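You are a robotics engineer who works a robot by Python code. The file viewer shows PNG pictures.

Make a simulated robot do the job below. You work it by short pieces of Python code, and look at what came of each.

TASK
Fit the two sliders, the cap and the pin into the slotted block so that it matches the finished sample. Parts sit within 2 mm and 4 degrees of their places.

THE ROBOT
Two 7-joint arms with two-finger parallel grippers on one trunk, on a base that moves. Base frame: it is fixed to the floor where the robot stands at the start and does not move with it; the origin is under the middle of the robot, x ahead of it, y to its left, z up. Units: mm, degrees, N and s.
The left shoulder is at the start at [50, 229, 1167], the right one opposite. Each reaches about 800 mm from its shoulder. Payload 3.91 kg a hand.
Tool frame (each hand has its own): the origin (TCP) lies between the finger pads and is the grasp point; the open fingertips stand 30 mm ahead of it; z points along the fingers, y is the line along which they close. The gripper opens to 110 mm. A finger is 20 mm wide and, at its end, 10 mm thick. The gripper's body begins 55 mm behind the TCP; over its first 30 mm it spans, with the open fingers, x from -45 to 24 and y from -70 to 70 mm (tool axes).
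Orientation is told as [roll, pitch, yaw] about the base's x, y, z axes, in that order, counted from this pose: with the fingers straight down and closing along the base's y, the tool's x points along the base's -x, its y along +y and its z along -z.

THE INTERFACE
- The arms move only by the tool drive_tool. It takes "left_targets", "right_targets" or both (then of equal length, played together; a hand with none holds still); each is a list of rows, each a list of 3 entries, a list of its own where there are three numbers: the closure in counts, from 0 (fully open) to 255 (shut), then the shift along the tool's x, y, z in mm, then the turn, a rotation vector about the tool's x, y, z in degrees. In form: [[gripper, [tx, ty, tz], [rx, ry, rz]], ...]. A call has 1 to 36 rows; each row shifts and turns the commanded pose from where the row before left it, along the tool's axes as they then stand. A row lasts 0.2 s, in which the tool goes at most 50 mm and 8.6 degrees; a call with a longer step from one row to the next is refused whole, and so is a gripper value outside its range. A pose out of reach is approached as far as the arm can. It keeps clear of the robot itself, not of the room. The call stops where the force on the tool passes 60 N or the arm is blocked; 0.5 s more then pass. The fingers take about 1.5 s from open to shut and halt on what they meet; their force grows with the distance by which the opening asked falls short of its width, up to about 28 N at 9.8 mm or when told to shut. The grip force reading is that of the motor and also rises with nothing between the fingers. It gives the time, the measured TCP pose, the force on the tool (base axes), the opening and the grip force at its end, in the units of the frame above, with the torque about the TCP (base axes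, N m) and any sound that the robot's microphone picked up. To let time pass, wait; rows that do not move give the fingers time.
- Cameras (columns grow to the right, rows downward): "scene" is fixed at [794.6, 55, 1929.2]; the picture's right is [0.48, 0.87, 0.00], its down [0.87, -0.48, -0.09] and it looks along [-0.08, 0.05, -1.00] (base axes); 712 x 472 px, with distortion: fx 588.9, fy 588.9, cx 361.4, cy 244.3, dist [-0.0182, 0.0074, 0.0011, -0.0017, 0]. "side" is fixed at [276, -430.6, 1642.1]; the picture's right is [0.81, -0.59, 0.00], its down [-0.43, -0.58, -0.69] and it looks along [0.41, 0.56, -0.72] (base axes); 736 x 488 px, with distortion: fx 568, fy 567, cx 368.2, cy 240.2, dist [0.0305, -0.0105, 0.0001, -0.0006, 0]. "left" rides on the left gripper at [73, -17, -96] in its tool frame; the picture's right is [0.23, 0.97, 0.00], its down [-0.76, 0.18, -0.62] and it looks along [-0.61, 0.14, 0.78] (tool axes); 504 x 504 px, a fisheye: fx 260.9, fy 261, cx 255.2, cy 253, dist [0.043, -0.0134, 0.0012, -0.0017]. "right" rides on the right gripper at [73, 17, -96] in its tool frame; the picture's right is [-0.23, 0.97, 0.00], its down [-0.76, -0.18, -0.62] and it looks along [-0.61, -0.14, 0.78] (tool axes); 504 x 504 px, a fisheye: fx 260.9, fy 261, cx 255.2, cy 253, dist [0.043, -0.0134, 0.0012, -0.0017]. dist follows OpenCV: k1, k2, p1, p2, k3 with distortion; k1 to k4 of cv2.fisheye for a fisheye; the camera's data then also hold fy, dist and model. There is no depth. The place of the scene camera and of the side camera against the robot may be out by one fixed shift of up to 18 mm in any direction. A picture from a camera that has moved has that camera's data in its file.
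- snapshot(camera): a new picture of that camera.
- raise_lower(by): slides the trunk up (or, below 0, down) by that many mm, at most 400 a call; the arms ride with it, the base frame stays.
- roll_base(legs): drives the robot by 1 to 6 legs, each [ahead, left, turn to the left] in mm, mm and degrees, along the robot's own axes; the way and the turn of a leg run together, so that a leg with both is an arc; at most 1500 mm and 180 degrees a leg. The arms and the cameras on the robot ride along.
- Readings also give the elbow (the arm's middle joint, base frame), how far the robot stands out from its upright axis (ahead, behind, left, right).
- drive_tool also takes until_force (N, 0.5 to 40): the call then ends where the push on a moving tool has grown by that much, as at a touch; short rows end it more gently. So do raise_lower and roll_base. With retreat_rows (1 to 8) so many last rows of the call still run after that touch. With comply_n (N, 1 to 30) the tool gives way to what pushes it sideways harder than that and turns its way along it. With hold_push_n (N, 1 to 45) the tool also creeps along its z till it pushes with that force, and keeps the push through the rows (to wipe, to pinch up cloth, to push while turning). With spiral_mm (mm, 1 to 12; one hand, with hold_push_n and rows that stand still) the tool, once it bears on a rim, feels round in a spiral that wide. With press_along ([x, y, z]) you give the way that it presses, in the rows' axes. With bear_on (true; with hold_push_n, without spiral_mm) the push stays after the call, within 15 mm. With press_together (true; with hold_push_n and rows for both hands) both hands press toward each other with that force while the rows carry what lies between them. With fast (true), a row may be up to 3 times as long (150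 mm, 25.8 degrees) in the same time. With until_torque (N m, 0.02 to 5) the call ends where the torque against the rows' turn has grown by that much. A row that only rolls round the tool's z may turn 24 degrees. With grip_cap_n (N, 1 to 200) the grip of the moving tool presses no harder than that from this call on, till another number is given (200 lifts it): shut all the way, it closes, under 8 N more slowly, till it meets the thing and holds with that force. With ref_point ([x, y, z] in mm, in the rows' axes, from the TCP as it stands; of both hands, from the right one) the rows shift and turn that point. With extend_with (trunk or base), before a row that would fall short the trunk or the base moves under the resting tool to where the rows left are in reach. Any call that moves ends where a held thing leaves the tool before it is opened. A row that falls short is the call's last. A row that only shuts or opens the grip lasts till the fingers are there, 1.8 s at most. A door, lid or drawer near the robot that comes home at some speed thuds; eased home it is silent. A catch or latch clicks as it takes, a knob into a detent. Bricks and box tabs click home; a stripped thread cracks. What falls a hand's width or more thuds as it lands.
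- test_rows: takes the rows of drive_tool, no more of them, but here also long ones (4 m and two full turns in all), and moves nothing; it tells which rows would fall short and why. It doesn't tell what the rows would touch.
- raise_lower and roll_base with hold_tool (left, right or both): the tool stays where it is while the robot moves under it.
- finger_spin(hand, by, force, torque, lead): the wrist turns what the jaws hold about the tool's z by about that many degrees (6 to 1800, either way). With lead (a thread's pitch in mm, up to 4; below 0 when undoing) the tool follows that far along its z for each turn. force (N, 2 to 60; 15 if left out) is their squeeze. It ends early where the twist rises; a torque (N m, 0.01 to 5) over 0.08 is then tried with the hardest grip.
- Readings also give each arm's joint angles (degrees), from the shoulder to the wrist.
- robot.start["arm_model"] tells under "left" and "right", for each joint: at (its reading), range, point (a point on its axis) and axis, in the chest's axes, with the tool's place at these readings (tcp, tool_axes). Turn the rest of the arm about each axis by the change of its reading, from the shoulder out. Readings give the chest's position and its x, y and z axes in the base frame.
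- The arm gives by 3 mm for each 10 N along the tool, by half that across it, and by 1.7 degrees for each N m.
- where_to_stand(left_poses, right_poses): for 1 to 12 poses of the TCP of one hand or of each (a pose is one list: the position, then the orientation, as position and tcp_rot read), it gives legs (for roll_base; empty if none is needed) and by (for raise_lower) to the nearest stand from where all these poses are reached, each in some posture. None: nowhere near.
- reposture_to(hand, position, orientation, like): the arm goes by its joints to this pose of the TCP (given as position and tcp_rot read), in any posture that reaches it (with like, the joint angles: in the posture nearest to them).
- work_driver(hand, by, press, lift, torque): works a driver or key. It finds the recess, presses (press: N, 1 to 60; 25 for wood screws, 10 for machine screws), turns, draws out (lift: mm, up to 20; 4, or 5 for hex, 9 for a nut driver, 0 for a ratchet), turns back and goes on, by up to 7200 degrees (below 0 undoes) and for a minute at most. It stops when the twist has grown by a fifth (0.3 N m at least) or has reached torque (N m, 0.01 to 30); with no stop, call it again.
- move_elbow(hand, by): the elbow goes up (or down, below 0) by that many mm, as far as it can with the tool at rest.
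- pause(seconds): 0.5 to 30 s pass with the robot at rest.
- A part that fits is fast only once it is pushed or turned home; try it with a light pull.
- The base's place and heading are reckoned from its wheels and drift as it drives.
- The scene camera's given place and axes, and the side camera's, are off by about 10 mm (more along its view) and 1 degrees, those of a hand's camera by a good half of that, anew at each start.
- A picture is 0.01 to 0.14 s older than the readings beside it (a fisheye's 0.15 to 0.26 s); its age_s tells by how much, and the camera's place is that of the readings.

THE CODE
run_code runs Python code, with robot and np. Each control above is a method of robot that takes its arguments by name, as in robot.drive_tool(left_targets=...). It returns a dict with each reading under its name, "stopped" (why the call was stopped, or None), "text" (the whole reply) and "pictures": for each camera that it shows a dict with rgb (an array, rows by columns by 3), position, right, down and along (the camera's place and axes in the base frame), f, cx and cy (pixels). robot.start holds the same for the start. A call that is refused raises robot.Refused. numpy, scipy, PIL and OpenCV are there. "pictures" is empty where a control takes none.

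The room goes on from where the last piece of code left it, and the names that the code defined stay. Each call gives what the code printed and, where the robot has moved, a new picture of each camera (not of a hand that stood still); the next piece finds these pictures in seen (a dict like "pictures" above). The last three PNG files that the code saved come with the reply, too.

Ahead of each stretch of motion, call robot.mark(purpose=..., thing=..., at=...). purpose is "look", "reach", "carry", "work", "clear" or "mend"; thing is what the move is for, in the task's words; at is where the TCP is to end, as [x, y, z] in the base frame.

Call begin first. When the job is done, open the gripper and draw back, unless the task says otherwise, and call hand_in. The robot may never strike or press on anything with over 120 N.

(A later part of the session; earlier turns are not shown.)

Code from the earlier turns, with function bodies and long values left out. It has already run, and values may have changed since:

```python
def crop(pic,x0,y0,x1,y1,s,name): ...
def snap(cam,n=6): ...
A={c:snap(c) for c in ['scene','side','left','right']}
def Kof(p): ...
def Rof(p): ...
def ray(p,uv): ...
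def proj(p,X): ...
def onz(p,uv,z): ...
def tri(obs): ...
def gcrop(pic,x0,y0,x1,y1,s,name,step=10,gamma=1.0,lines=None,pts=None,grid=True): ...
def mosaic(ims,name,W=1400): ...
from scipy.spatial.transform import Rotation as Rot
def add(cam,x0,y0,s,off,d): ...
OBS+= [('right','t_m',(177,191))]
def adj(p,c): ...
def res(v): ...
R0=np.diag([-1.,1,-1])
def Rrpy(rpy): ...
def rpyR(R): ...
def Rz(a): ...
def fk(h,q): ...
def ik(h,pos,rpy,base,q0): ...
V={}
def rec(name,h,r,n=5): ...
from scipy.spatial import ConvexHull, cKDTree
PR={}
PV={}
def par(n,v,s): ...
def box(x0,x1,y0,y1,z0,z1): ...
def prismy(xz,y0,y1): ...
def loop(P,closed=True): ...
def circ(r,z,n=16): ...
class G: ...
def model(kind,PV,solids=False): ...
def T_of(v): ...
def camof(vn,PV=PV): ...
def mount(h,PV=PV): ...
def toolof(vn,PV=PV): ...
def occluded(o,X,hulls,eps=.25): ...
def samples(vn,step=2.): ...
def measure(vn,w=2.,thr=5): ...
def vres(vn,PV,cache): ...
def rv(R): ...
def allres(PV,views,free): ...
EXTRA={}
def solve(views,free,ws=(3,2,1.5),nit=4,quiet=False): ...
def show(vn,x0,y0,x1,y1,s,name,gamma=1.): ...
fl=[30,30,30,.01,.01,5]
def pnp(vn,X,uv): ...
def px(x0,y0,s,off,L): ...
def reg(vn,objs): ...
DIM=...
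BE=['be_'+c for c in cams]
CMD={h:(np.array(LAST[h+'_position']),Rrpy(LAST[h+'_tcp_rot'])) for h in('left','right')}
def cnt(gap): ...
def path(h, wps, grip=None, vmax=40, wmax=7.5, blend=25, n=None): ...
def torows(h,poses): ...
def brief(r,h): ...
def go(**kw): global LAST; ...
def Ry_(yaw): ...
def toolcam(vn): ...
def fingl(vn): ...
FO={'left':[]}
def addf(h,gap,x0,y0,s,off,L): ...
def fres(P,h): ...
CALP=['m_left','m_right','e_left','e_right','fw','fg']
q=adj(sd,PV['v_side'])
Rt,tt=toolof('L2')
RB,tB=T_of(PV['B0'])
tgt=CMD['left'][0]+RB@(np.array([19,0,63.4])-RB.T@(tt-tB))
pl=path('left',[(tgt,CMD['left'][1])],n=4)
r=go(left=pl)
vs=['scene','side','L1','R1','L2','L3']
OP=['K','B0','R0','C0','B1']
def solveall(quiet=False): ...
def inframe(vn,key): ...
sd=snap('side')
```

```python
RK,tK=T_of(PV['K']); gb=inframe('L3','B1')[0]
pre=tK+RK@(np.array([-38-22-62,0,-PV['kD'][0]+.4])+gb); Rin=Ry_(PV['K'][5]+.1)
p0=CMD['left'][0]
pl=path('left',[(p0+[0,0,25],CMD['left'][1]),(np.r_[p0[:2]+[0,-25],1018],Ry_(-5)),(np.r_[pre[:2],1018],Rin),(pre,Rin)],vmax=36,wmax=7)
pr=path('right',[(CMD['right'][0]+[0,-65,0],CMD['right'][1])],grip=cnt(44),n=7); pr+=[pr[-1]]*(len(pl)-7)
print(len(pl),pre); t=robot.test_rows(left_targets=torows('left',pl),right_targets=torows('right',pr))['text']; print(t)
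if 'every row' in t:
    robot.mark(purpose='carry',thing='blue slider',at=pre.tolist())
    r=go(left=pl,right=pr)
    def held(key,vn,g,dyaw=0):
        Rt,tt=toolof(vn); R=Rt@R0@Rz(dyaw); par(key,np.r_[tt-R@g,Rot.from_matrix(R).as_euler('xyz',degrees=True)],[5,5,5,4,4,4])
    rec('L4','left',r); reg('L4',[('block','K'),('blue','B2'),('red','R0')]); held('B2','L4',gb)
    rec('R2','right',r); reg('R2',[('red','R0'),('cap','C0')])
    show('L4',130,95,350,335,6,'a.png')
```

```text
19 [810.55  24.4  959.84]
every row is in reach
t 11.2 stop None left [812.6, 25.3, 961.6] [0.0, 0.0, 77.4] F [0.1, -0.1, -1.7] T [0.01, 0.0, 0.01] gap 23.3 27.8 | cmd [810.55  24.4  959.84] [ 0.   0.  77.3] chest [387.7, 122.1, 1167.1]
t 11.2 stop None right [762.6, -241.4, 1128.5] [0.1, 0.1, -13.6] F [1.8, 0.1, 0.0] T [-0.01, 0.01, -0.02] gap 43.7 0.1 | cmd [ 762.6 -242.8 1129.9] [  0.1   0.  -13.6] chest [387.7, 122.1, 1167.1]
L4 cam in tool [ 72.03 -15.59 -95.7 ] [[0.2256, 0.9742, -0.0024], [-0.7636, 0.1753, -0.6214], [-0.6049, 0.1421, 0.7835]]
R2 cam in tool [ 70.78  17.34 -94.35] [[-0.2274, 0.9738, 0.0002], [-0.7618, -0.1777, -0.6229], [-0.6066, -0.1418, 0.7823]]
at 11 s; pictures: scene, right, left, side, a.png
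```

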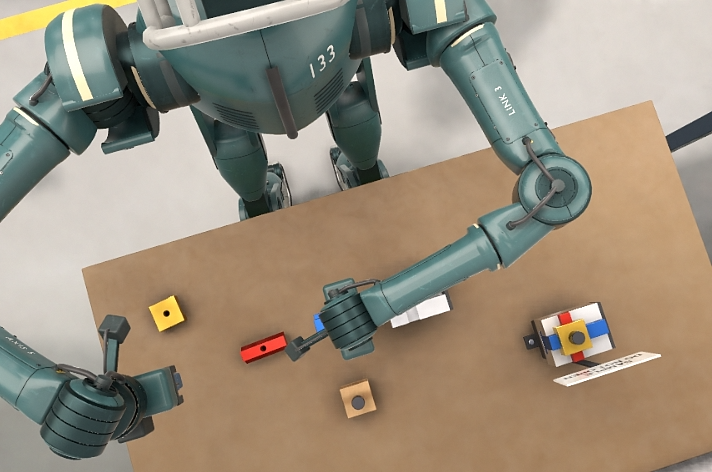

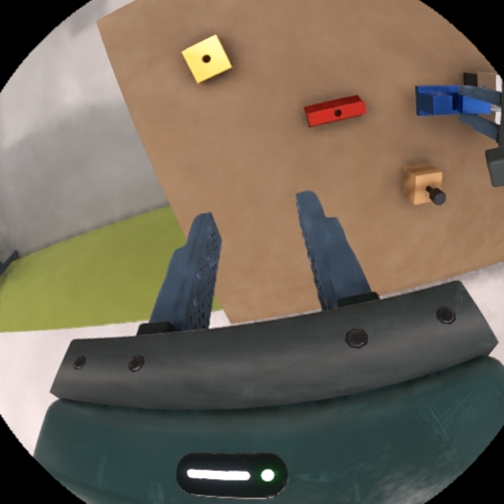

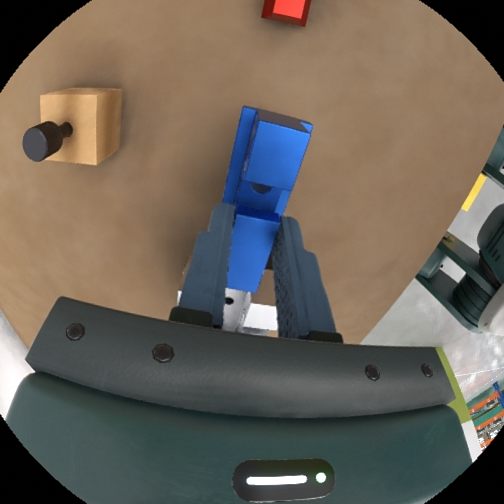

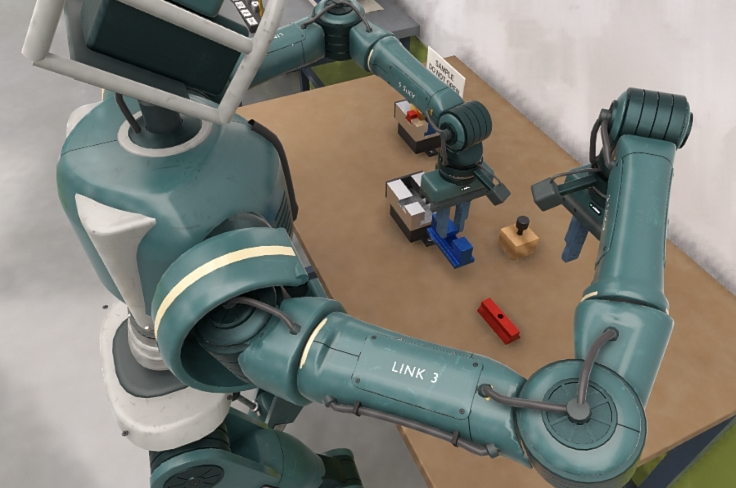

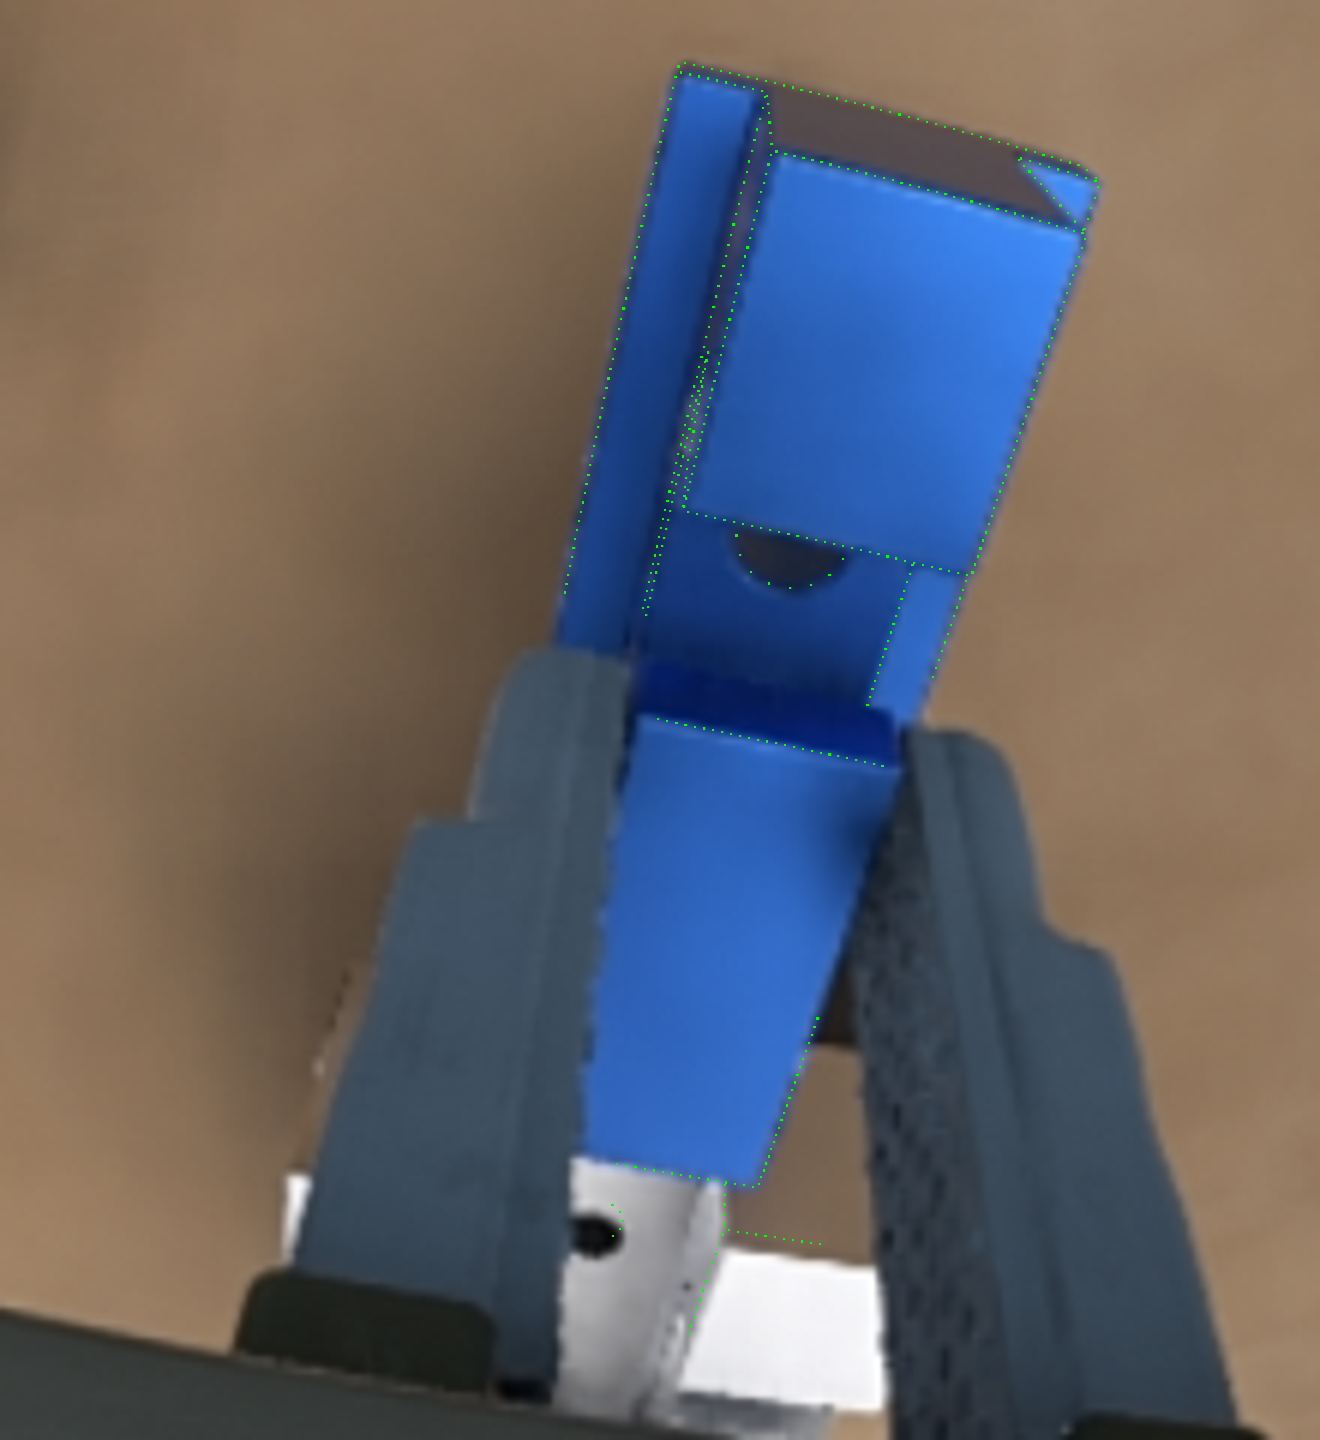

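```python
_model=model
par('hw',25,1.5); par('hH',40,1.5); par('pw',34,2); par('px0',-32,2); par('px1',56,2)
def model(kind,PV,solids=False):
    if kind=='holder':
        w,H=PV['hw'][0],PV['hH'][0]; c=[(-w,-w),(w,-w),(w,w),(-w,w)]
        E=loop([(x,y,H) for x,y in c])+loop([(x,y,0) for x,y in c])+[((x,y,0),(x,y,H)) for x,y in c]+circ(1,10)
        E=np.array(E,float); return (E,[box(-w,w,-w,w,0,H)]) if solids else E
    if kind=='block':
        o=_model(kind,PV,solids); E=o[0] if solids else o
        x0,x1,w,H=[PV[k][0] for k in('kx0','kx1','khw','kH')]
        E=np.concatenate([E[:-16],np.array([((x0,-26,-H),(x0,26,-H)),((x0+12,w,-H),(x1-12,w,-H))]),E[-16:]])
        if solids:
            So=o[1]; So[-2]=box(x0,x1,-w,w,-H,-PV['kD'][0]); return E,So
        return E
    return _model(kind,PV,solids)
def camof(vn,PV=PV): return adj(V[vn],PV['v_'+V[vn].get('same',vn)])
def samples(vn,step=2.):
    q=camof(vn); hulls=[]; out=[]
    for kind,key in q['objs']:
        R,t=T_of(PV[key]); hulls+=[ConvexHull(s@R.T+t).equations for s in model(kind,PV,True)[1]]
    fh=[]
    for hv,m in ([(vn,0)] if 'hand' in q else [])+[(x,3) for x in q.get('occ',[])]:
        Rt,tt=toolof(hv); gp=V[hv]['gap']/2
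        fh+=[ConvexHull(b@Rt.T+tt).equations for s in(1,-1) for b in(box(-11-m,11+m,s*(gp-.5-m),s*(gp+12+m),0,31.5+m),box(-11.5-m,12+m,s*(gp-.5-m),s*(gp+18+m),-55,2+m))]+[ConvexHull(box(-50-m,27+m,-85,85,-95-m*30,-53+m*3)@Rt.T+tt).equations]
    for oi,(kind,key) in enumerate(q['objs']):
        R,t=T_of(PV[key]); E=model(kind,PV)@R.T+t
        for ei,(a,b) in enumerate(E):
            L=np.linalg.norm(np.diff(proj(q,[a,b]),axis=0)); isc=ei>=len(E)-16
            n=1 if isc else max(1,int(L/step)); 
            for s in (np.arange(n)+.5)/n: out.append((oi,ei,s,*(a+(b-a)*s),*((b-a)/np.linalg.norm(b-a)),1 if isc or min(s,1-s)*L>2 else 0,isc))
    O=np.array(out,float); X=O[:,3:6]; vis=~occluded(q['position'],X,hulls+fh)&((X-q['position'])@q['along']>0); O=O[vis]; X=X[vis]
    uv=proj(q,X); tg=proj(q,X+O[:,6:9]*.1)-uv; tg/=np.linalg.norm(tg,axis=1)[:,None]
    H,W=q['rgb'].shape[:2]; ok=(uv[:,0]>4)&(uv[:,0]<W-5)&(uv[:,1]>4)&(uv[:,1]<H-5)
    if 'hand' in q: ok&=np.hypot(uv[:,0]-255,uv[:,1]-253)<295
    for x0,y0,x1,y1 in q.get('mask',[]): ok&=~((uv[:,0]>x0)&(uv[:,0]<x1)&(uv[:,1]>y0)&(uv[:,1]<y1))
    return O[ok],uv[ok],tg[ok]
qs,qd=camof('scene'),camof('side'); ob=lambda n:[(qs if c=='scene' else qd,uv) for c,k,uv in OBS if k==n]
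hm=(tri(ob('h_pn'))[0]+tri(ob('h_mf'))[0])/2; pt=tri(ob('p_t'))[0]; print(hm,pt)
par('H0',[hm[0],hm[1],PV['B0'][2],0,0,-12.8],fl); par('P0',[pt[0],pt[1],pt[2]-20,0,0,0],[30,30,30,.01,.01,.01])
EXTRA['table']=lambda P:np.array([P['B0'][2]-P[k][2] for k in('R0','C0','H0','B1')])/.05
HP=[('holder','H0'),('pin','P0')]
for v in('scene','side','L4','R2'): V[v]['objs']=V[v]['objs']+HP
V['R2']['objs']+=[('blue','B2'),('block','K')]; V['R2']['occ']=['L4']
def fixedview(name,cam,objs,occ):
    V[name]=snap(cam); V[name].update(cam=cam,same=cam,objs=objs,occ=occ)
fixedview('S4','side',[('block','K'),('blue','B2')],['L4'])
mosaic([show('L4',10,0,340,335,3,None),show('S4',380,165,490,275,7,None),show('R2',395,60,504,215,5,None)],'a.png')
print(mosaic([gcrop(V['R2'],175,203,235,263,11,None,lines=fingl('R2'),gamma=.7),gcrop(V['R2'],280,180,340,240,11,None,lines=fingl('R2'),gamma=.7),gcrop(V['R1'],125,215,185,275,11,None,lines=fingl('R1'),gamma=.7),gcrop(V['R1'],345,170,405,230,11,None,lines=fingl('R1'),gamma=.7)],'b.png'))
```

```text
[941.78 -30.42 886.85] [941.39 -30.11 922.8 ]
[(0, 0), (660, 0), (0, 660), (660, 660)]
at 11 s; pictures: a.png, b.png
```

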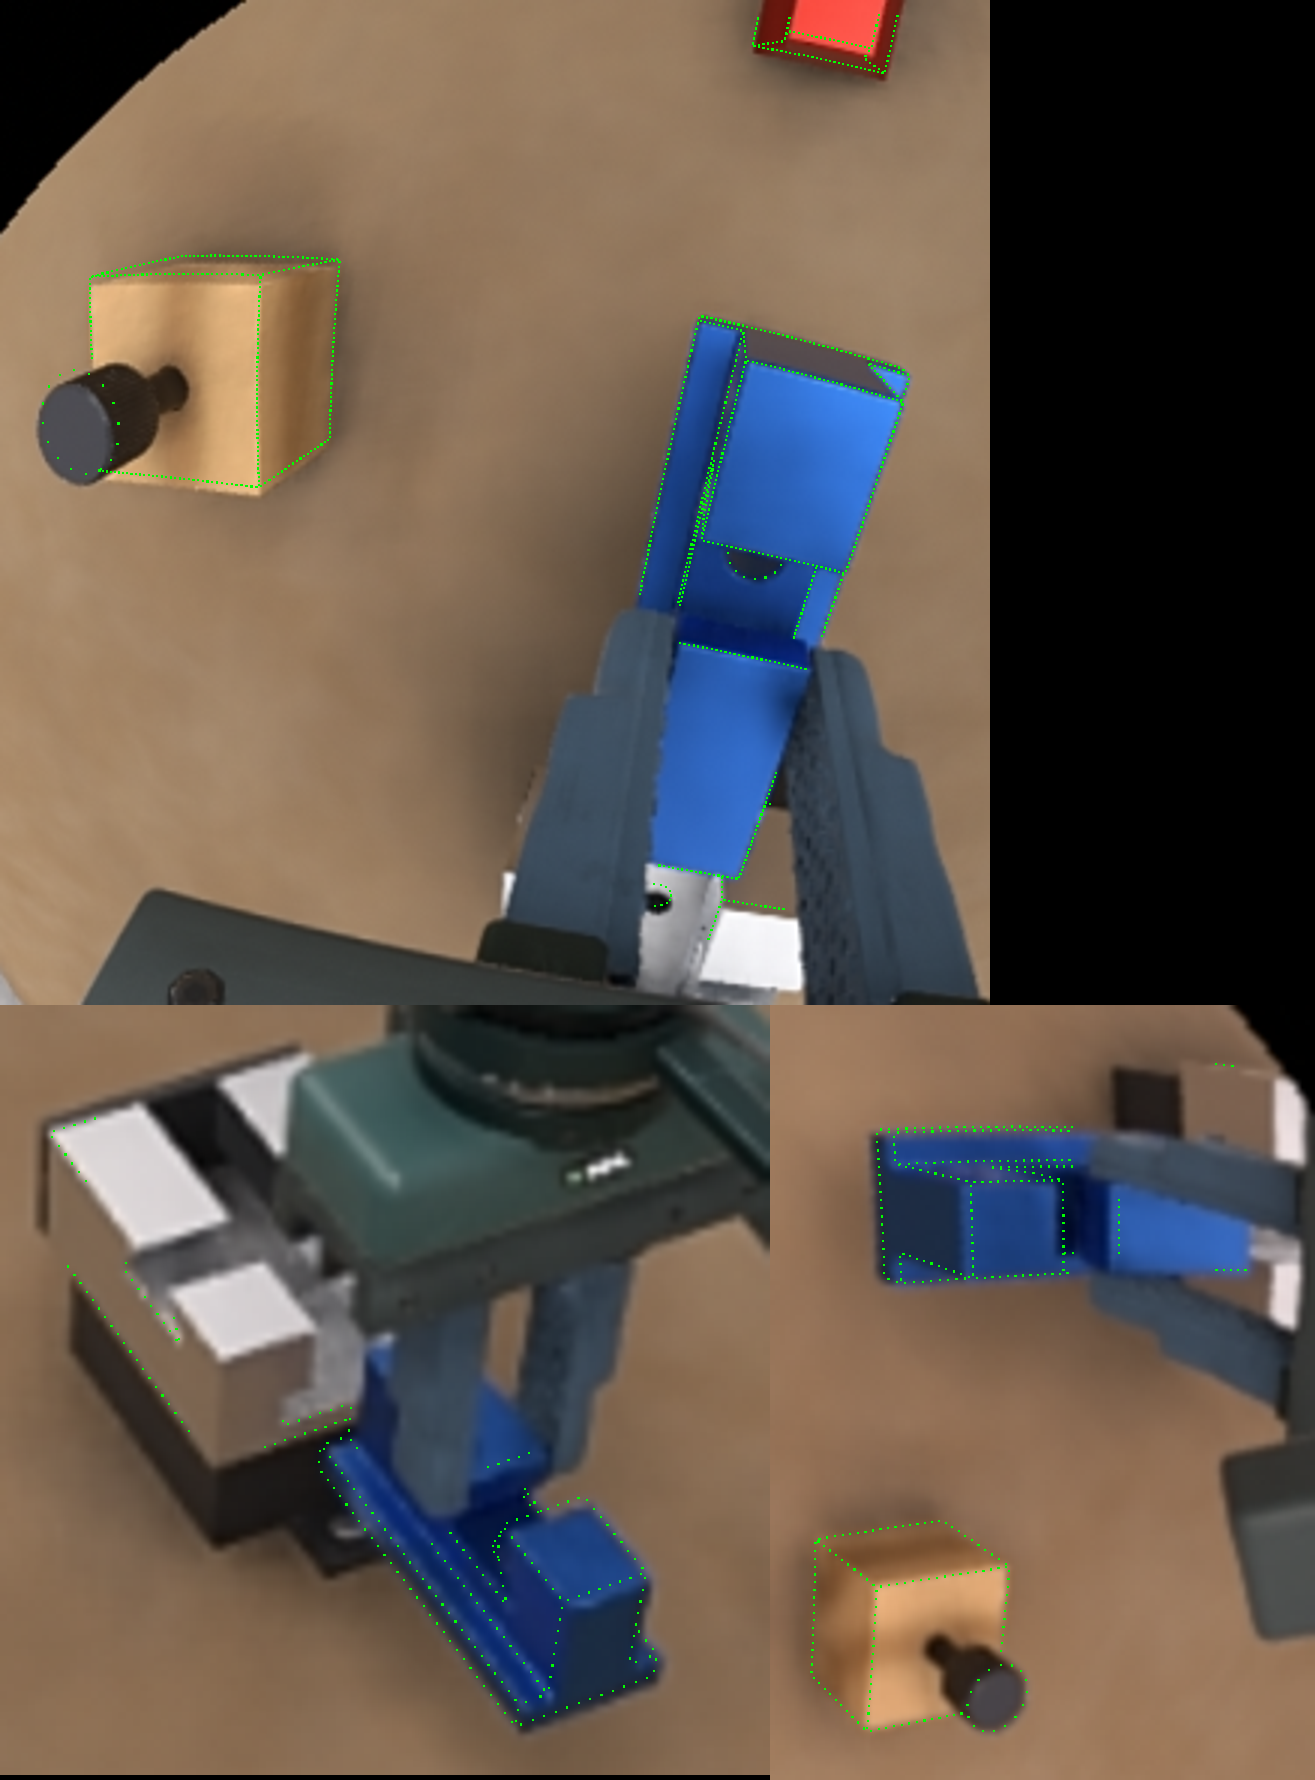

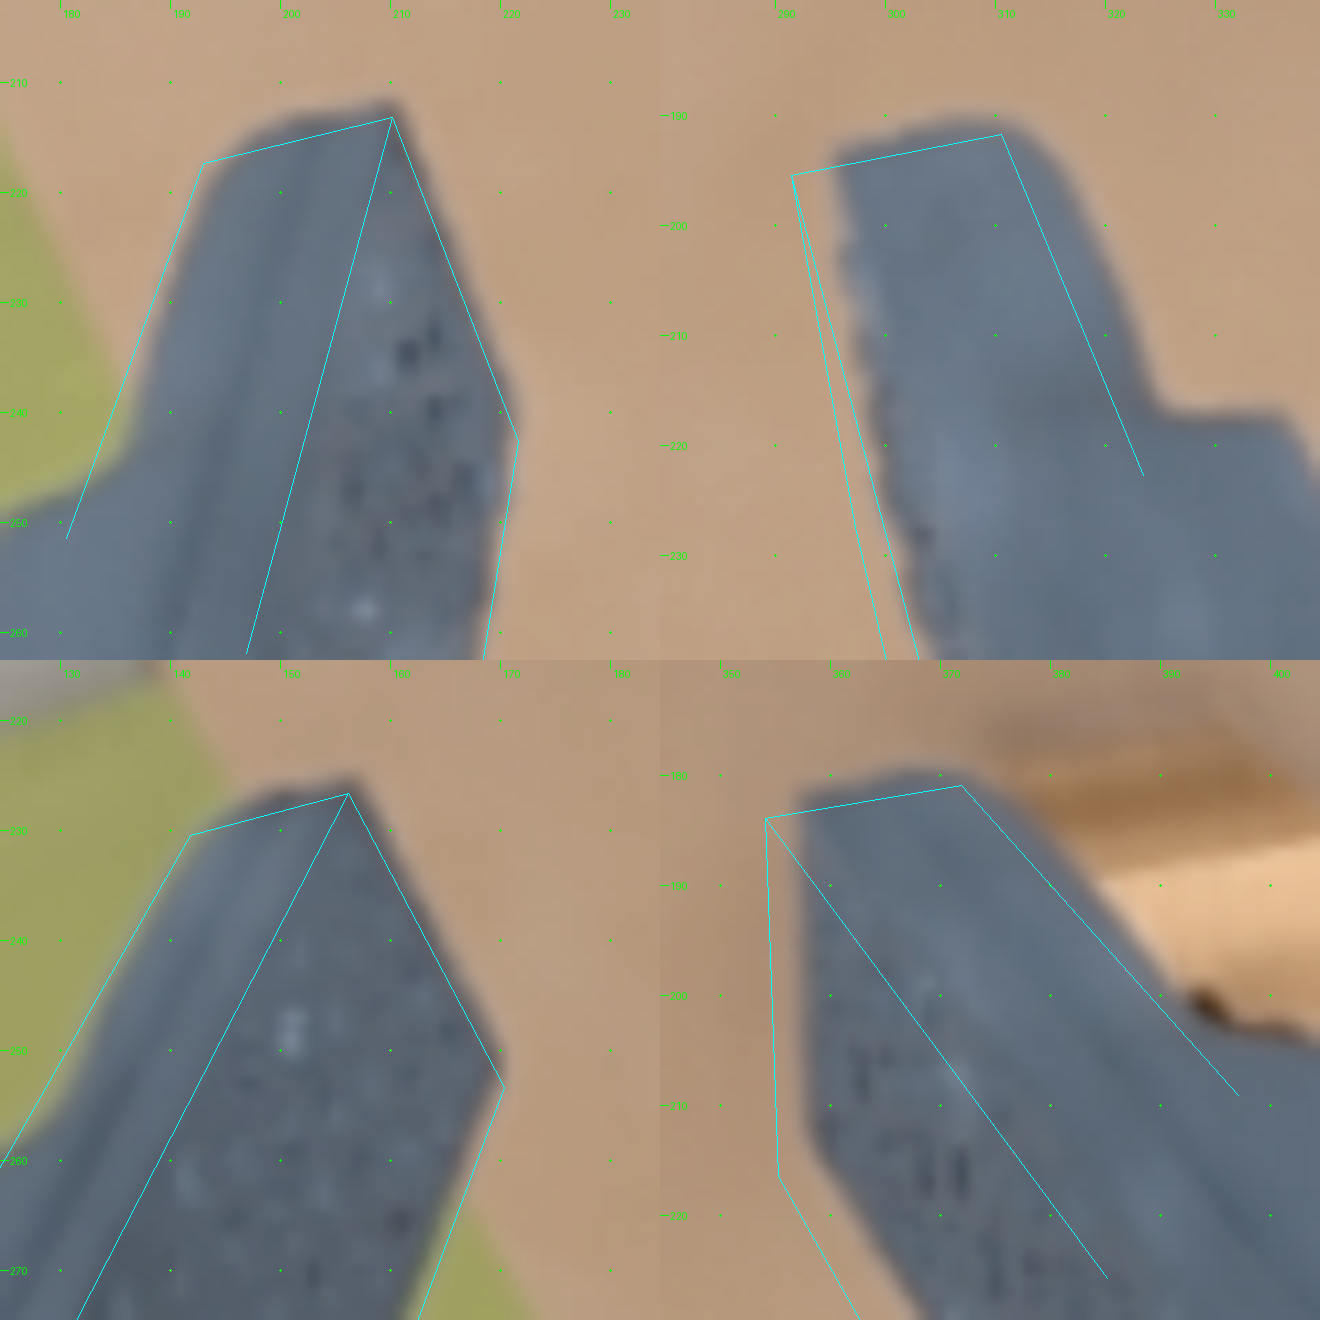

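```python
import inspect
addf('right',43.8,175,203,11,(0,0),[(1,-1,399,98),(-1,-1,522,410)])
addf('right',43.8,280,180,11,(660,0),[(1,1,831,149)])
addf('right',110.1,125,215,11,(0,660),[(1,-1,358,774),(-1,-1,508,1062)])
addf('right',110.1,345,170,11,(660,660),[(1,1,795,792),(-1,1,806,1138)])
EXTRA['fr']=lambda P:fres(P,'right')
def samples(vn,step=2.):
    q=camof(vn); hulls=[]; out=[]
    for kind,key in q['objs']:
        R,t=T_of(PV[key]); hulls+=[ConvexHull(s@R.T+t).equations for s in model(kind,PV,True)[1]]
    fh=[]
    for hv,m in ([(vn,0)] if 'hand' in q else [])+[(x,2) for x in q.get('occ',[])]:
        Rt,tt=toolof(hv); gp=V[hv]['gap']/2
        fh+=[ConvexHull(b@Rt.T+tt).equations for s in(1,-1) for b in(box(-11-m,11+m,s*(gp-.3-m),s*(gp+12+m),0,31.5+m),box(-11.5-m,12+m,s*(gp-.3-m),s*(gp+18+m),-55,2+m))]+[ConvexHull(box(-25-m,25+m,-62,62,-85,-56+m)@Rt.T+tt).equations]
    for oi,(kind,key) in enumerate(q['objs']):
        R,t=T_of(PV[key]); E=model(kind,PV)@R.T+t
        for ei,(a,b) in enumerate(E):
            L=np.linalg.norm(np.diff(proj(q,[a,b]),axis=0)); isc=ei>=len(E)-16
            n=1 if isc else max(1,int(L/step)); 
            for s in (np.arange(n)+.5)/n: out.append((oi,ei,s,*(a+(b-a)*s),*((b-a)/np.linalg.norm(b-a)),1 if isc or min(s,1-s)*L>2 else 0,isc))
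    O=np.array(out,float); X=O[:,3:6]; vis=~occluded(q['position'],X,hulls+fh)&((X-q['position'])@q['along']>0); O=O[vis]; X=X[vis]
    uv=proj(q,X); tg=proj(q,X+O[:,6:9]*.1)-uv; tg/=np.linalg.norm(tg,axis=1)[:,None]
    H,W=q['rgb'].shape[:2]; ok=(uv[:,0]>4)&(uv[:,0]<W-5)&(uv[:,1]>4)&(uv[:,1]<H-5)
    if 'hand' in q: ok&=np.hypot(uv[:,0]-255,uv[:,1]-253)<295
    for x0,y0,x1,y1 in q.get('mask',[]): ok&=~((uv[:,0]>x0)&(uv[:,0]<x1)&(uv[:,1]>y0)&(uv[:,1]<y1))
    return O[ok],uv[ok],tg[ok]
def allres(PV,views,free):
    r=[]; cache={}
    for vn in views:
        e,w=vres(vn,PV,cache); e=np.sign(e)*.3*np.sqrt(np.log1p((e/.3)**2)); r.append(e*w/.6)
        p=V[vn]
        if 'hand' in p and not p.get('old'):
            c=PV['v_'+vn]; ee=PV['e_'+p['hand']]
            r.append((c[:3]-p['Rt']@ee[:3])/1.5); r.append((c[3:]-p['Rt']@ee[3:])/.2)
            Rt,tt=toolof(vn,PV); r.append((tt-p['tcp'])/1.5); r.append(rv(Rt@p['Rt'].T)/.2)
    for n in free: r.append((PV[n]-PR[n][0])/PR[n][1])
    for f in EXTRA.values(): r.append(np.atleast_1d(f(PV)))
    return np.concatenate(r)
par('kH',42,4)
sh=RK@[-2.3,0,-.7]; PV['v_L4'][:3]+=sh; PV['B2'][:3]+=sh
solve(['side','R1','L2'],['kH'],ws=(3,2))
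solve(['side','scene'],['H0','P0','hw','hH','pr'],ws=(2,1.5))
V['R2']['old']=True; solve(['R2'],['v_R2'],ws=(3,2),quiet=True); V['R2']['old']=False
DIM+=['kH','hw','hH','pr']; vs+=['L4','R2']; OP+=['B2','H0','P0']; XV=['S4']
def solveall(quiet=False): solve(vs+XV,DIM+BE+CALP+OP+['v_'+v for v in vs],ws=(2,1.5),nit=8,quiet=quiet)
solveall()
def rel(key,ref='K'):
    R,t=T_of(PV[ref]); Q,u=T_of(PV[key]); return R.T@(u-t),Rot.from_matrix(R.T@Q).as_euler('xyz',degrees=True)
print(rel('B2'),inframe('L4','B2'),inframe('L3','B1'))
for v in vs[2:]: Rt,tt=toolof(v); print(v,tt-V[v]['tcp'],rpyR(Rt))
mosaic([show('L4',165,235,305,335,9,None),show('S4',380,165,490,275,7,None),show('R2',395,60,504,215,5,None)],'a.png')
```

```text
side 450 med 0.1; R1 224 med 0.06; L2 418 med 0.1; 
kH=39.59(0.15) 
side 448 med 0.09; scene 362 med 0.08; 

 H0 [941.42 -30.41 849.08  -0.     0.   -12.85] +- [0.24 0.26 0.05 0.01 0.01 0.61]
 P0 [941.36 -30.37 902.95  -0.     0.    -0.  ] +- [0.44 0.32 0.74 0.01 0.01 0.01]hw=25.06(0.16) hH=38.94(0.44) pr=11.33(0.24) 
scene 362 med 0.09; side 448 med 0.07; L1 345 med 0.1; R1 225 med 0.06; L2 422 med 0.11; L3 314 med 0.13; L4 506 med 0.11; R2 239 med 0.1; S4 120 med 0.1; 
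kx0=-37.97(0.17) kx1=61.99(0.21) khw=39.98(0.12) ksw=12.05(0.08) kfw=19.50(1.50) kD=32.07(0.24) kfh=8.00(1.50) kdw=9.15(0.11) kdbw=16.80(0.64) kdd=12.38(0.19) bx0=-37.58(0.14) bx1=62.05(0.25) bw=11.52(0.06) bfw=19.73(0.07) bfh=8.31(0.43) bH=41.16(0.34) bnw=9.29(0.06) bnbw=16.00(1.50) bnz=19.70(0.44) bnz2=31.00(1.50) rl=39.88(0.18) rw=8.80(0.13) rbw=15.50(0.10) rh1=11.26(0.61) rH=21.31(0.36) cw=23.70(0.12) cH=19.32(0.51) cg1=12.50(1.50) cg2=9.50(1.50) cgh=10.00(0.88) hr=5.20(0.10) khr=4.98(0.18) kH=39.48(0.19) hw=24.95(0.09) hH=39.10(0.31) pr=10.94(0.13) be_scene=-0.13(0.11) be_side=-0.32(0.09) be_left=-0.22(0.13) be_right=-0.39(0.11) 
 m_left [ 0.95 -0.48  5.05 -0.22  0.32 -0.53] +- [0.39 0.35 0.46 0.11 0.14 0.11]
 m_right [-2.88 -1.22  4.49 -0.3   0.14  0.51] +- [0.49 0.46 0.49 0.16 0.19 0.11]
 e_left [ 0.69 -0.61  4.66 -0.29  0.24 -0.53] +- [0.95 0.95 0.93 0.12 0.14 0.15]
 e_right [-1.59 -0.73  2.7  -0.3   0.15  0.49] +- [1.41 1.42 1.33 0.18 0.2  0.17]fw=9.73(0.08) fg=0.78(0.14) 
 K [833.1  125.78 929.37  -0.    -0.    77.33] +- [0.6  0.6  0.48 0.01 0.01 0.13]
 B0 [787.07 301.49 849.76  -0.     0.   -20.07] +- [0.7  0.72 0.45 0.01 0.01 0.14]
 R0 [ 786.92 -131.39  849.76    0.      0.    -98.93] +- [0.74 0.71 0.45 0.01 0.01 0.21]
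 C0 [ 650.55 -249.5   849.76   -0.      0.     85.77] +- [0.93 0.92 0.45 0.01 0.01 0.36]
 B1 [787.21 300.58 849.76  -0.09   0.17 -20.21] +- [0.75 0.78 0.45 0.18 0.23 0.17]
 B2 [807.33   6.85 898.17   0.18   0.38  77.33] +- [0.63 0.63 0.55 0.2  0.17 0.15]
 H0 [941.76 -29.83 849.76  -0.    -0.   -12.69] +- [0.75 0.67 0.45 0.01 0.01 0.23]
 P0 [941.97 -29.87 904.1    0.     0.     0.  ] +- [0.83 0.69 0.71 0.01 0.01 0.01]
 v_scene [  4.84 -15.67 -18.15   1.1    0.07  -0.57] +- [3.68 3.23 1.95 0.17 0.21 0.11]
 v_side [ -4.22 -14.41  -5.13   0.18   0.01  -1.25] +- [2.31 2.04 2.83 0.1  0.14 0.11]
 v_L1 [ 0.04 -0.03 -3.57  0.26  0.18  0.53] +- [0.93 0.84 0.81 0.09 0.13 0.11]
 v_R1 [ 1.54 -0.87 -2.87  0.35  0.12 -0.54] +- [1.06 1.02 0.81 0.13 0.17 0.11]
 v_L2 [-0.32 -0.26 -4.46  0.35  0.14  0.64] +- [0.77 0.79 0.62 0.09 0.14 0.12]
 v_L3 [-0.81 -0.39 -5.06  0.43  0.19  0.45] +- [0.78 0.95 0.57 0.13 0.17 0.15]
 v_L4 [ 0.94 -2.24 -5.59 -0.07  0.36  0.51] +- [0.7  0.68 0.54 0.1  0.11 0.12]
 v_R2 [ 1.22 -1.3  -2.56  0.31  0.04 -0.45] +- [0.98 1.09 0.87 0.15 0.14 0.11]
(array([-121.68,   -0.95,  -31.2 ]), array([ 0.18,  0.38, -0.  ])) (array([18.64, -0.19, 62.73]), array([ 0.04, -0.35, -0.02])) (array([18.76, -0.23, 62.7 ]), array([ 0.06, -0.11,  0.04]))
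L1 [0.17 0.38 0.49] [ -0.03  -0.1  -13.46]
R1 [-0.26  1.07 -0.8 ] [  0.08   0.   -13.56]
L2 [-1.29  0.68  1.08] [ -0.07  -0.01 -20.13]
L3 [ 0.84  0.41 -0.5 ] [ -0.02   0.06 -20.17]
L4 [-0.71  0.06 -0.82] [ 0.22  0.03 77.31]
R2 [0.9  0.4  0.24] [  0.09   0.14 -13.57]
at 11 s; pictures: a.png
```

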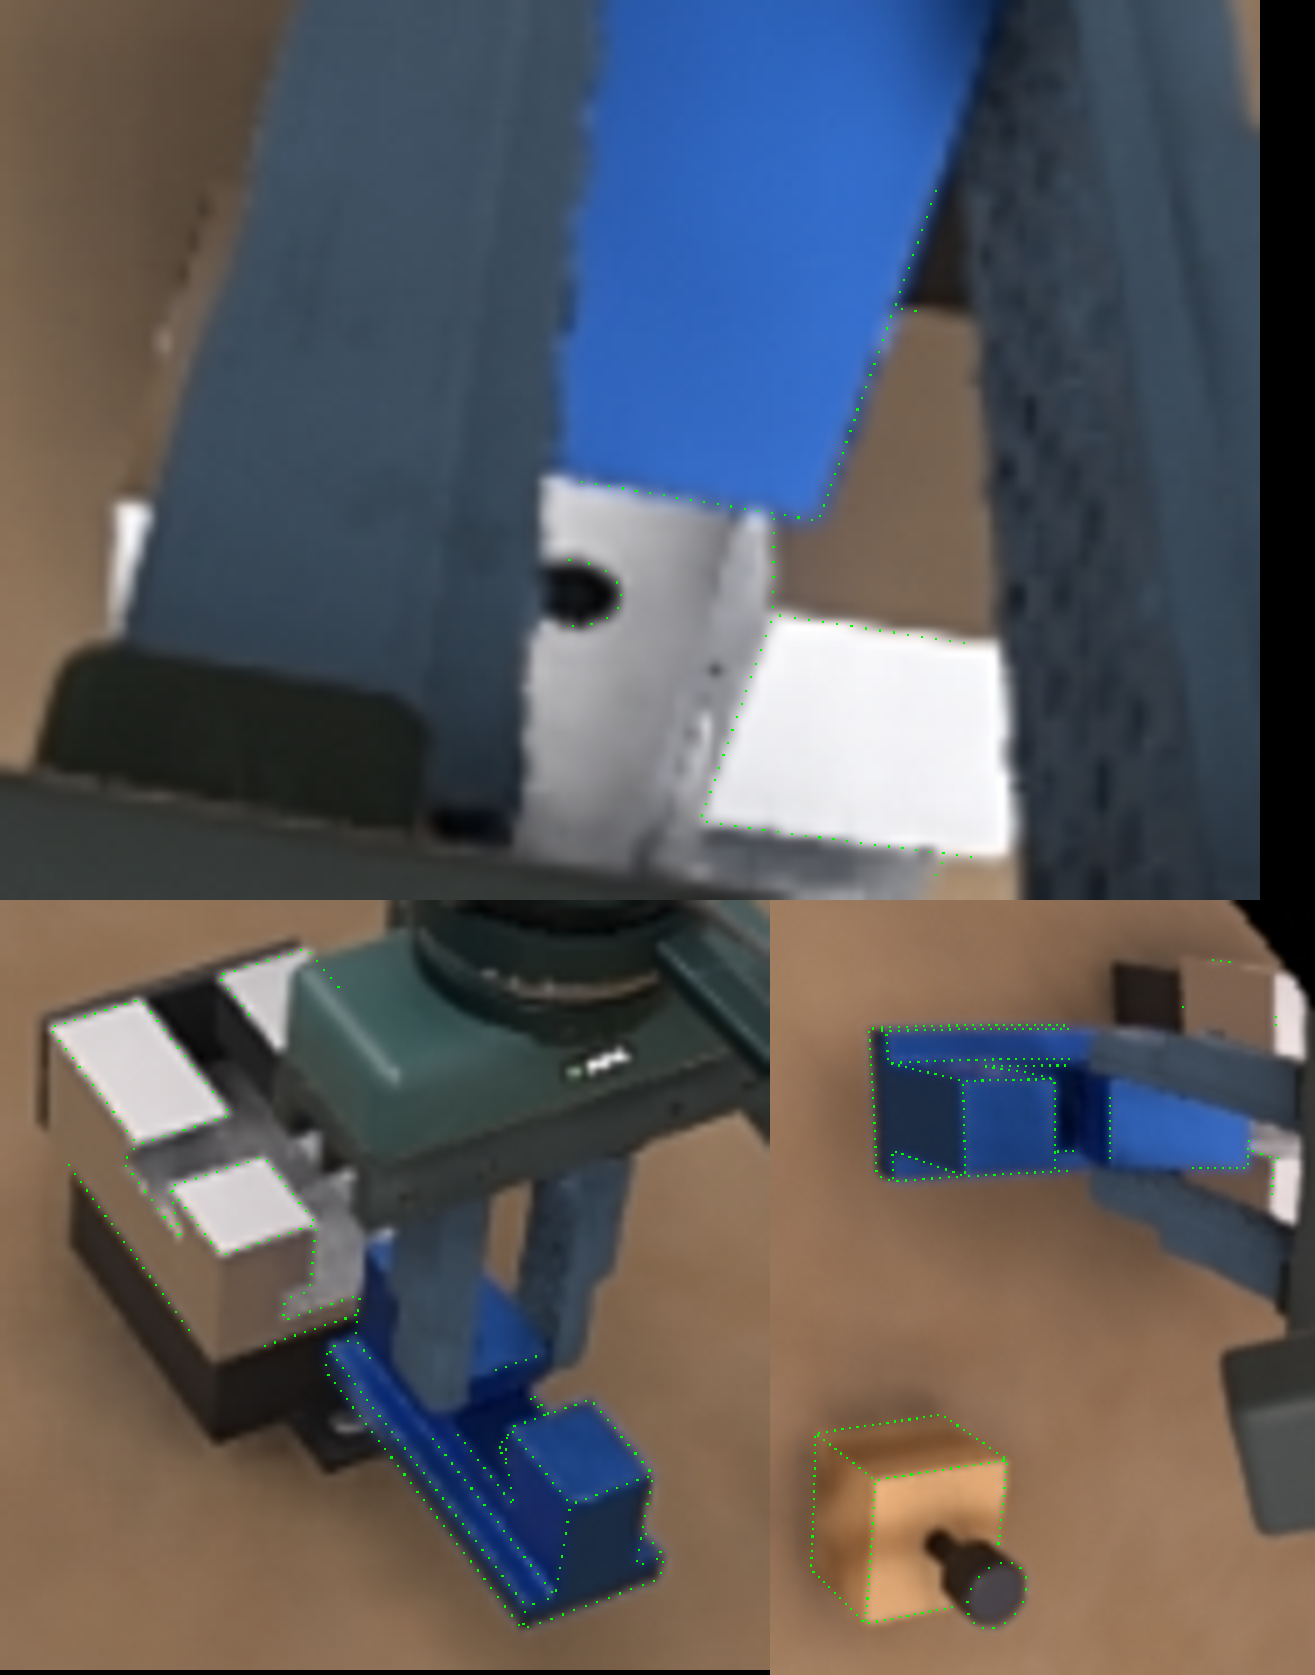

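```python
RK,tK=T_of(PV['K'])
def objmove(h,vn,key,pos,rot=None,gain=1.):
    # commanded pose that puts the held object at pos/rot (block frame), by relative motion
    RK,tK=T_of(PV['K']); Q,u=T_of(PV[key]); Rt,tt=toolof(vn)
    D=np.eye(3) if rot is None else Rot.from_rotvec(np.radians(rv(RK@Rot.from_euler('xyz',rot,degrees=True).as_matrix()@Q.T))*gain).as_matrix()
    return CMD[h][0]+(tK+RK@np.array(pos)+D@(tt-u))-tt, D@CMD[h][1]
tp,tR=objmove('left','L4','B2',[-103,0,-31.45],[0,0,0],.6)
robot.mark(purpose='work',thing='blue slider',at=(tp+RK@[103,0,0]).tolist())
r=go(left=path('left',[(tp,tR)],n=3))
gb=inframe('L4','B2')[0]
def follow(vn,prev,h,r,objs,dcmd):
    rec(vn,h,r); reg(vn,objs); q=camof(prev); Rt,tt=toolof(prev); D=dcmd[1]
    pos=tt+dcmd[0]+D@(q['position']-tt); PV['v_'+vn]=np.r_[pos-V[vn]['position'],rv(D@Rof(q).T@Rof(V[vn]))]; V[vn]['cmd']=CMD[h]
def dc(h,prev): return CMD[h][0]-V[prev]['cmd'][0],CMD[h][1]@V[prev]['cmd'][1].T
def carry(key,vn,okey,ovn):
    Rt,tt=toolof(vn); Ro,to=toolof(ovn); Q,u=T_of(PV[okey]); D=Rt@Ro.T
    par(key,np.r_[tt+D@(u-to),Rot.from_matrix(D@Q).as_euler('xyz',degrees=True)],[5,5,5,4,4,4])
V['L4']['cmd']=(pre,Rin)
follow('L5','L4','left',r,[('block','K'),('blue','B3'),('red','R0')]+HP,dc('left','L4')); carry('B3','L5','B2','L4')
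fixedview('S5','side',[('block','K'),('blue','B3')],['L5'])
vs+=['L5']; OP+=['B3']; XV+=['S5']; solveall(True)
print(rel('B3'),inframe('L5','B3'),rel('B2'),PV['kD'],PV['bH'])
mosaic([show('L5',165,235,305,335,9,None),show('S5',380,165,490,275,9,None)],'a.png')
```

```text
t 12.2 stop None left [813.7, 42.5, 959.6] [0.0, -0.3, 77.3] F [-0.2, -0.3, -2.7] T [0.02, -0.01, 0.01] gap 23.3 27.9 | cmd [813.55  42.62 959.67] [-0.11 -0.23 77.31] chest [387.8, 122.3, 1167.1]
L5 cam in tool [ 71.89 -15.8  -96.98] [[0.2272, 0.9739, 0.0014], [-0.7616, 0.1786, -0.623], [-0.607, 0.1405, 0.7822]]
(array([-104.45,   -0.24,  -32.2 ]), array([-0.36,  0.11, -0.15])) (array([18.77, -0.38, 62.62]), array([ 0.34, -0.39,  0.04])) (array([-121.86,   -1.04,  -31.09]), array([ 0.05,  0.36, -0.01])) [32.02] [41.28]
at 12 s; pictures: scene, left, side, a.png
```

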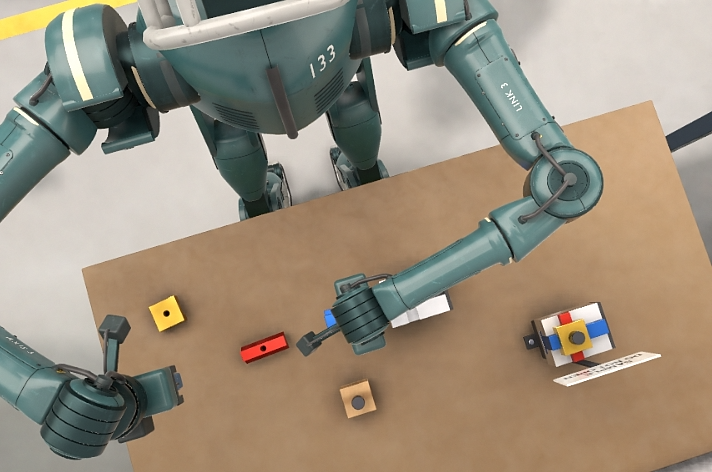

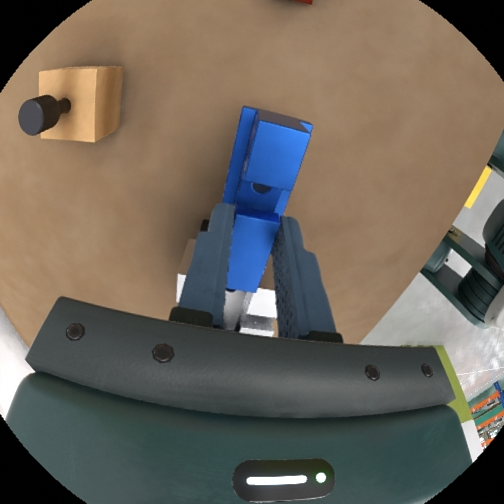

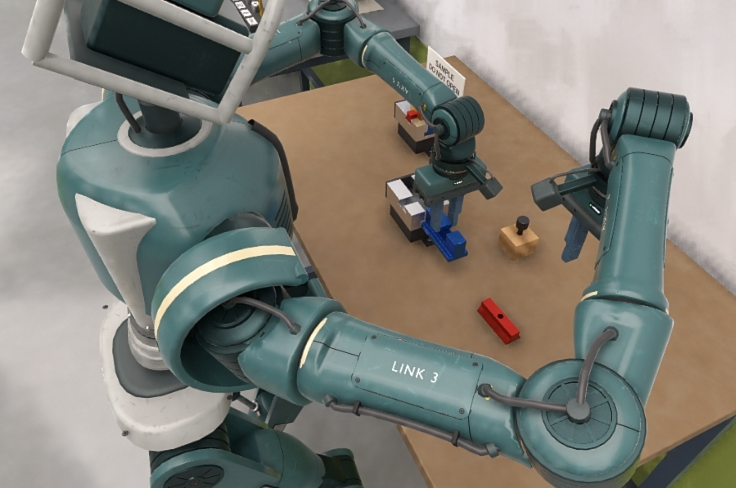

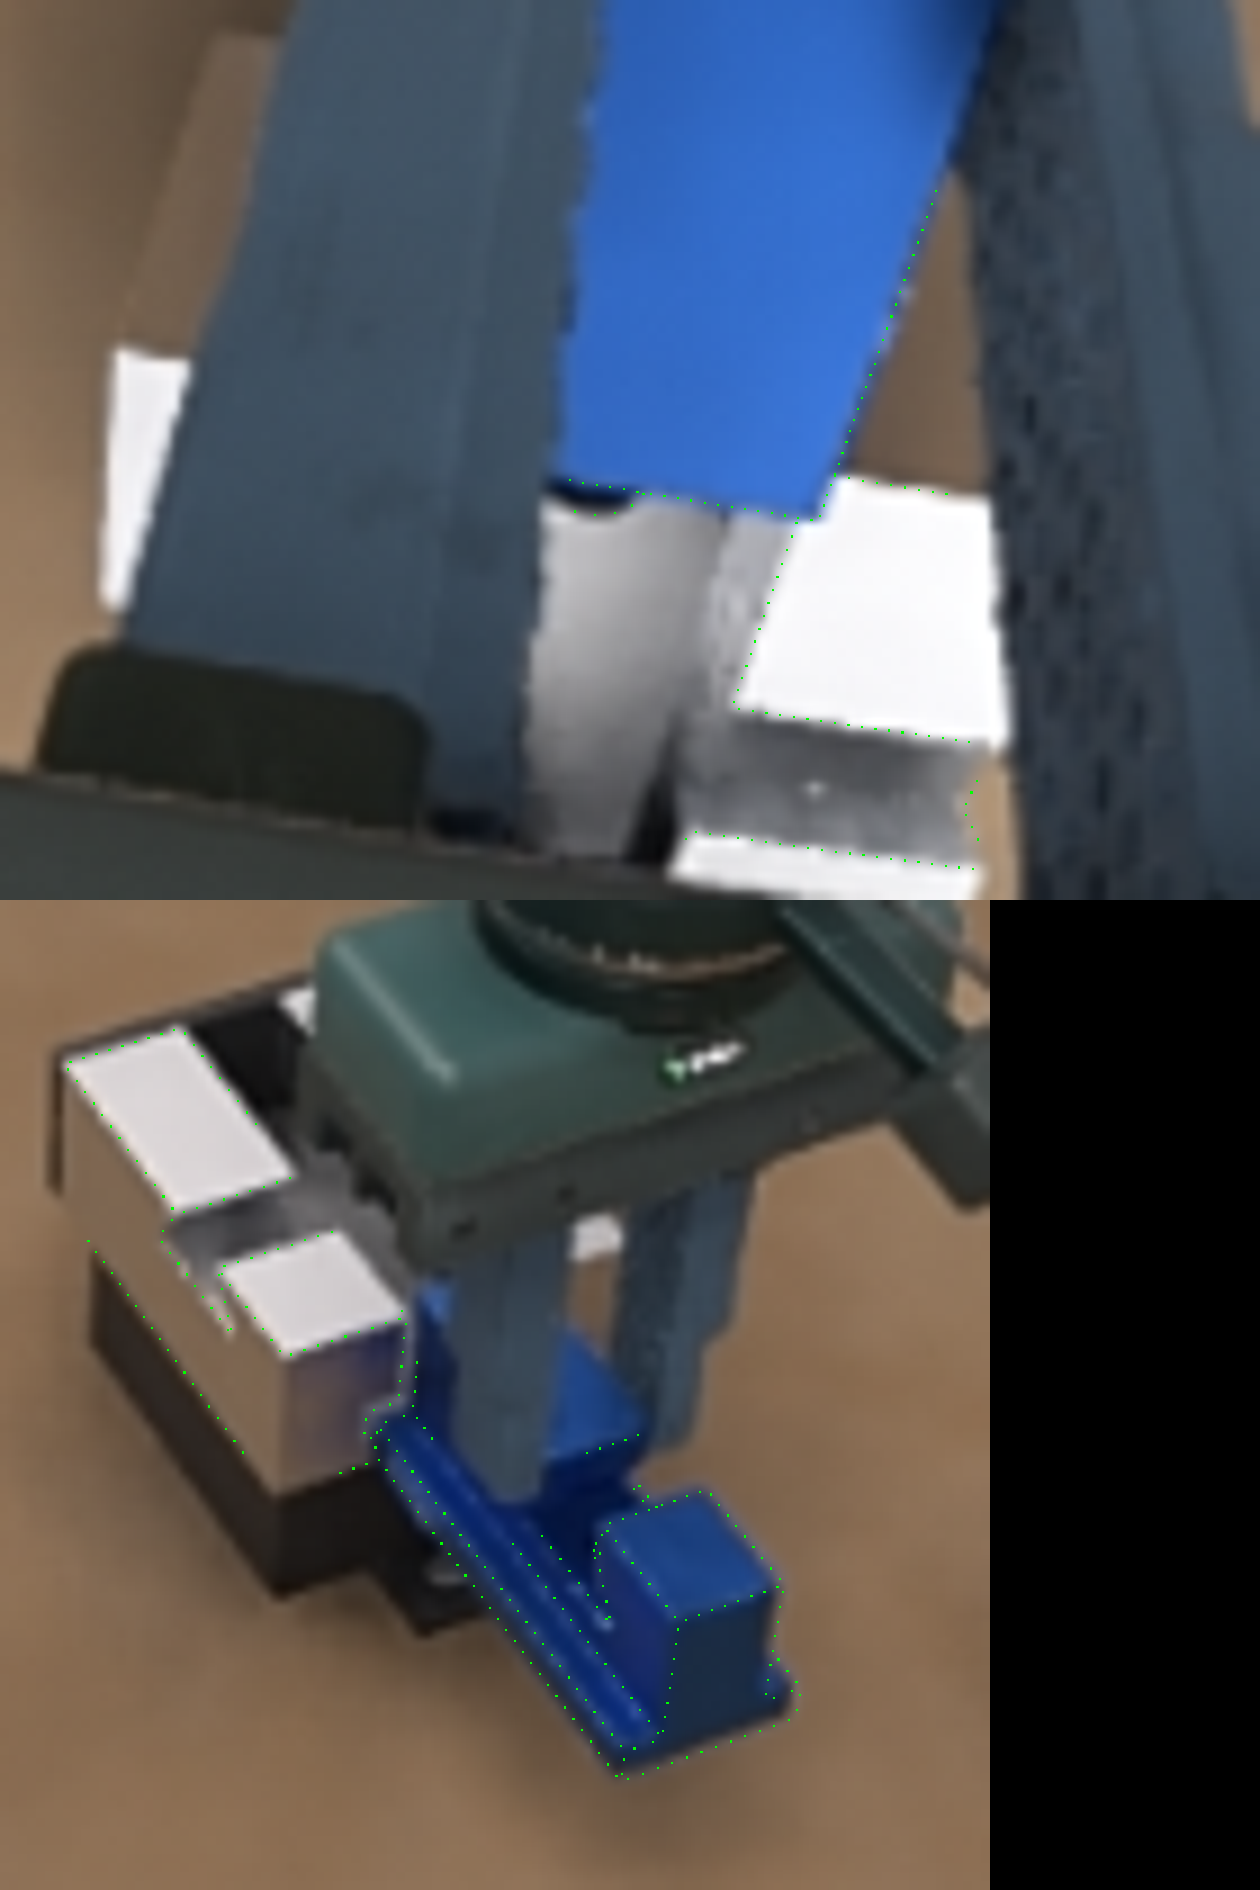

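```python
def sameview(name,base,objs,occ):
    p=snap(V[base]['cam']); q={k:V[base][k] for k in('position','right','down','along','f','fy','cx','cy','dist','model','cam')}
    q.update(rgb=p['rgb'],fl=p['fl'],same=base,objs=objs,occ=occ); V[name]=q
sameview('R2b','R2',[('block','K'),('blue','B3'),('red','R0')],['L5']); XV+=['R2b']
def inh(P,vn,key):
    Rt,tt=toolof(vn,P); R,t=T_of(P[key]); return np.r_[R.T@(tt-t),rv(R.T@Rt@R0)]
EXTRA['hb']=lambda P:(inh(P,'L4','B2')-inh(P,'L5','B3'))/.03
solveall(True)
print(rel('B3'),inframe('L5','B3'),rel('B2'),PV['kD'],PV['bH'],PV['bw'],PV['ksw'])
Q,u=T_of(PV['B3']); RK,tK=T_of(PV['K'])
print([(RK.T@(Q@np.array(x)+u-tK)) for x in([62,0,0],[62,0,30],[-38,0,0])])
```

```text
(array([-104.5 ,   -0.32,  -32.36]), array([-0.33, -0.02, -0.09])) (array([18.78, -0.39, 62.67]), array([ 0.33, -0.32,  0.04])) (array([-121.74,   -1.07,  -31.21]), array([-0.09,  0.38, -0.07])) [31.99] [41.27] [11.44] [12.04]
[array([-42.5 ,  -0.43, -32.34]), array([-42.51,  -0.25,  -2.34]), array([-142.5 ,   -0.26,  -32.38])]
at 12 s; pictures: none, as the robot has not moved
```

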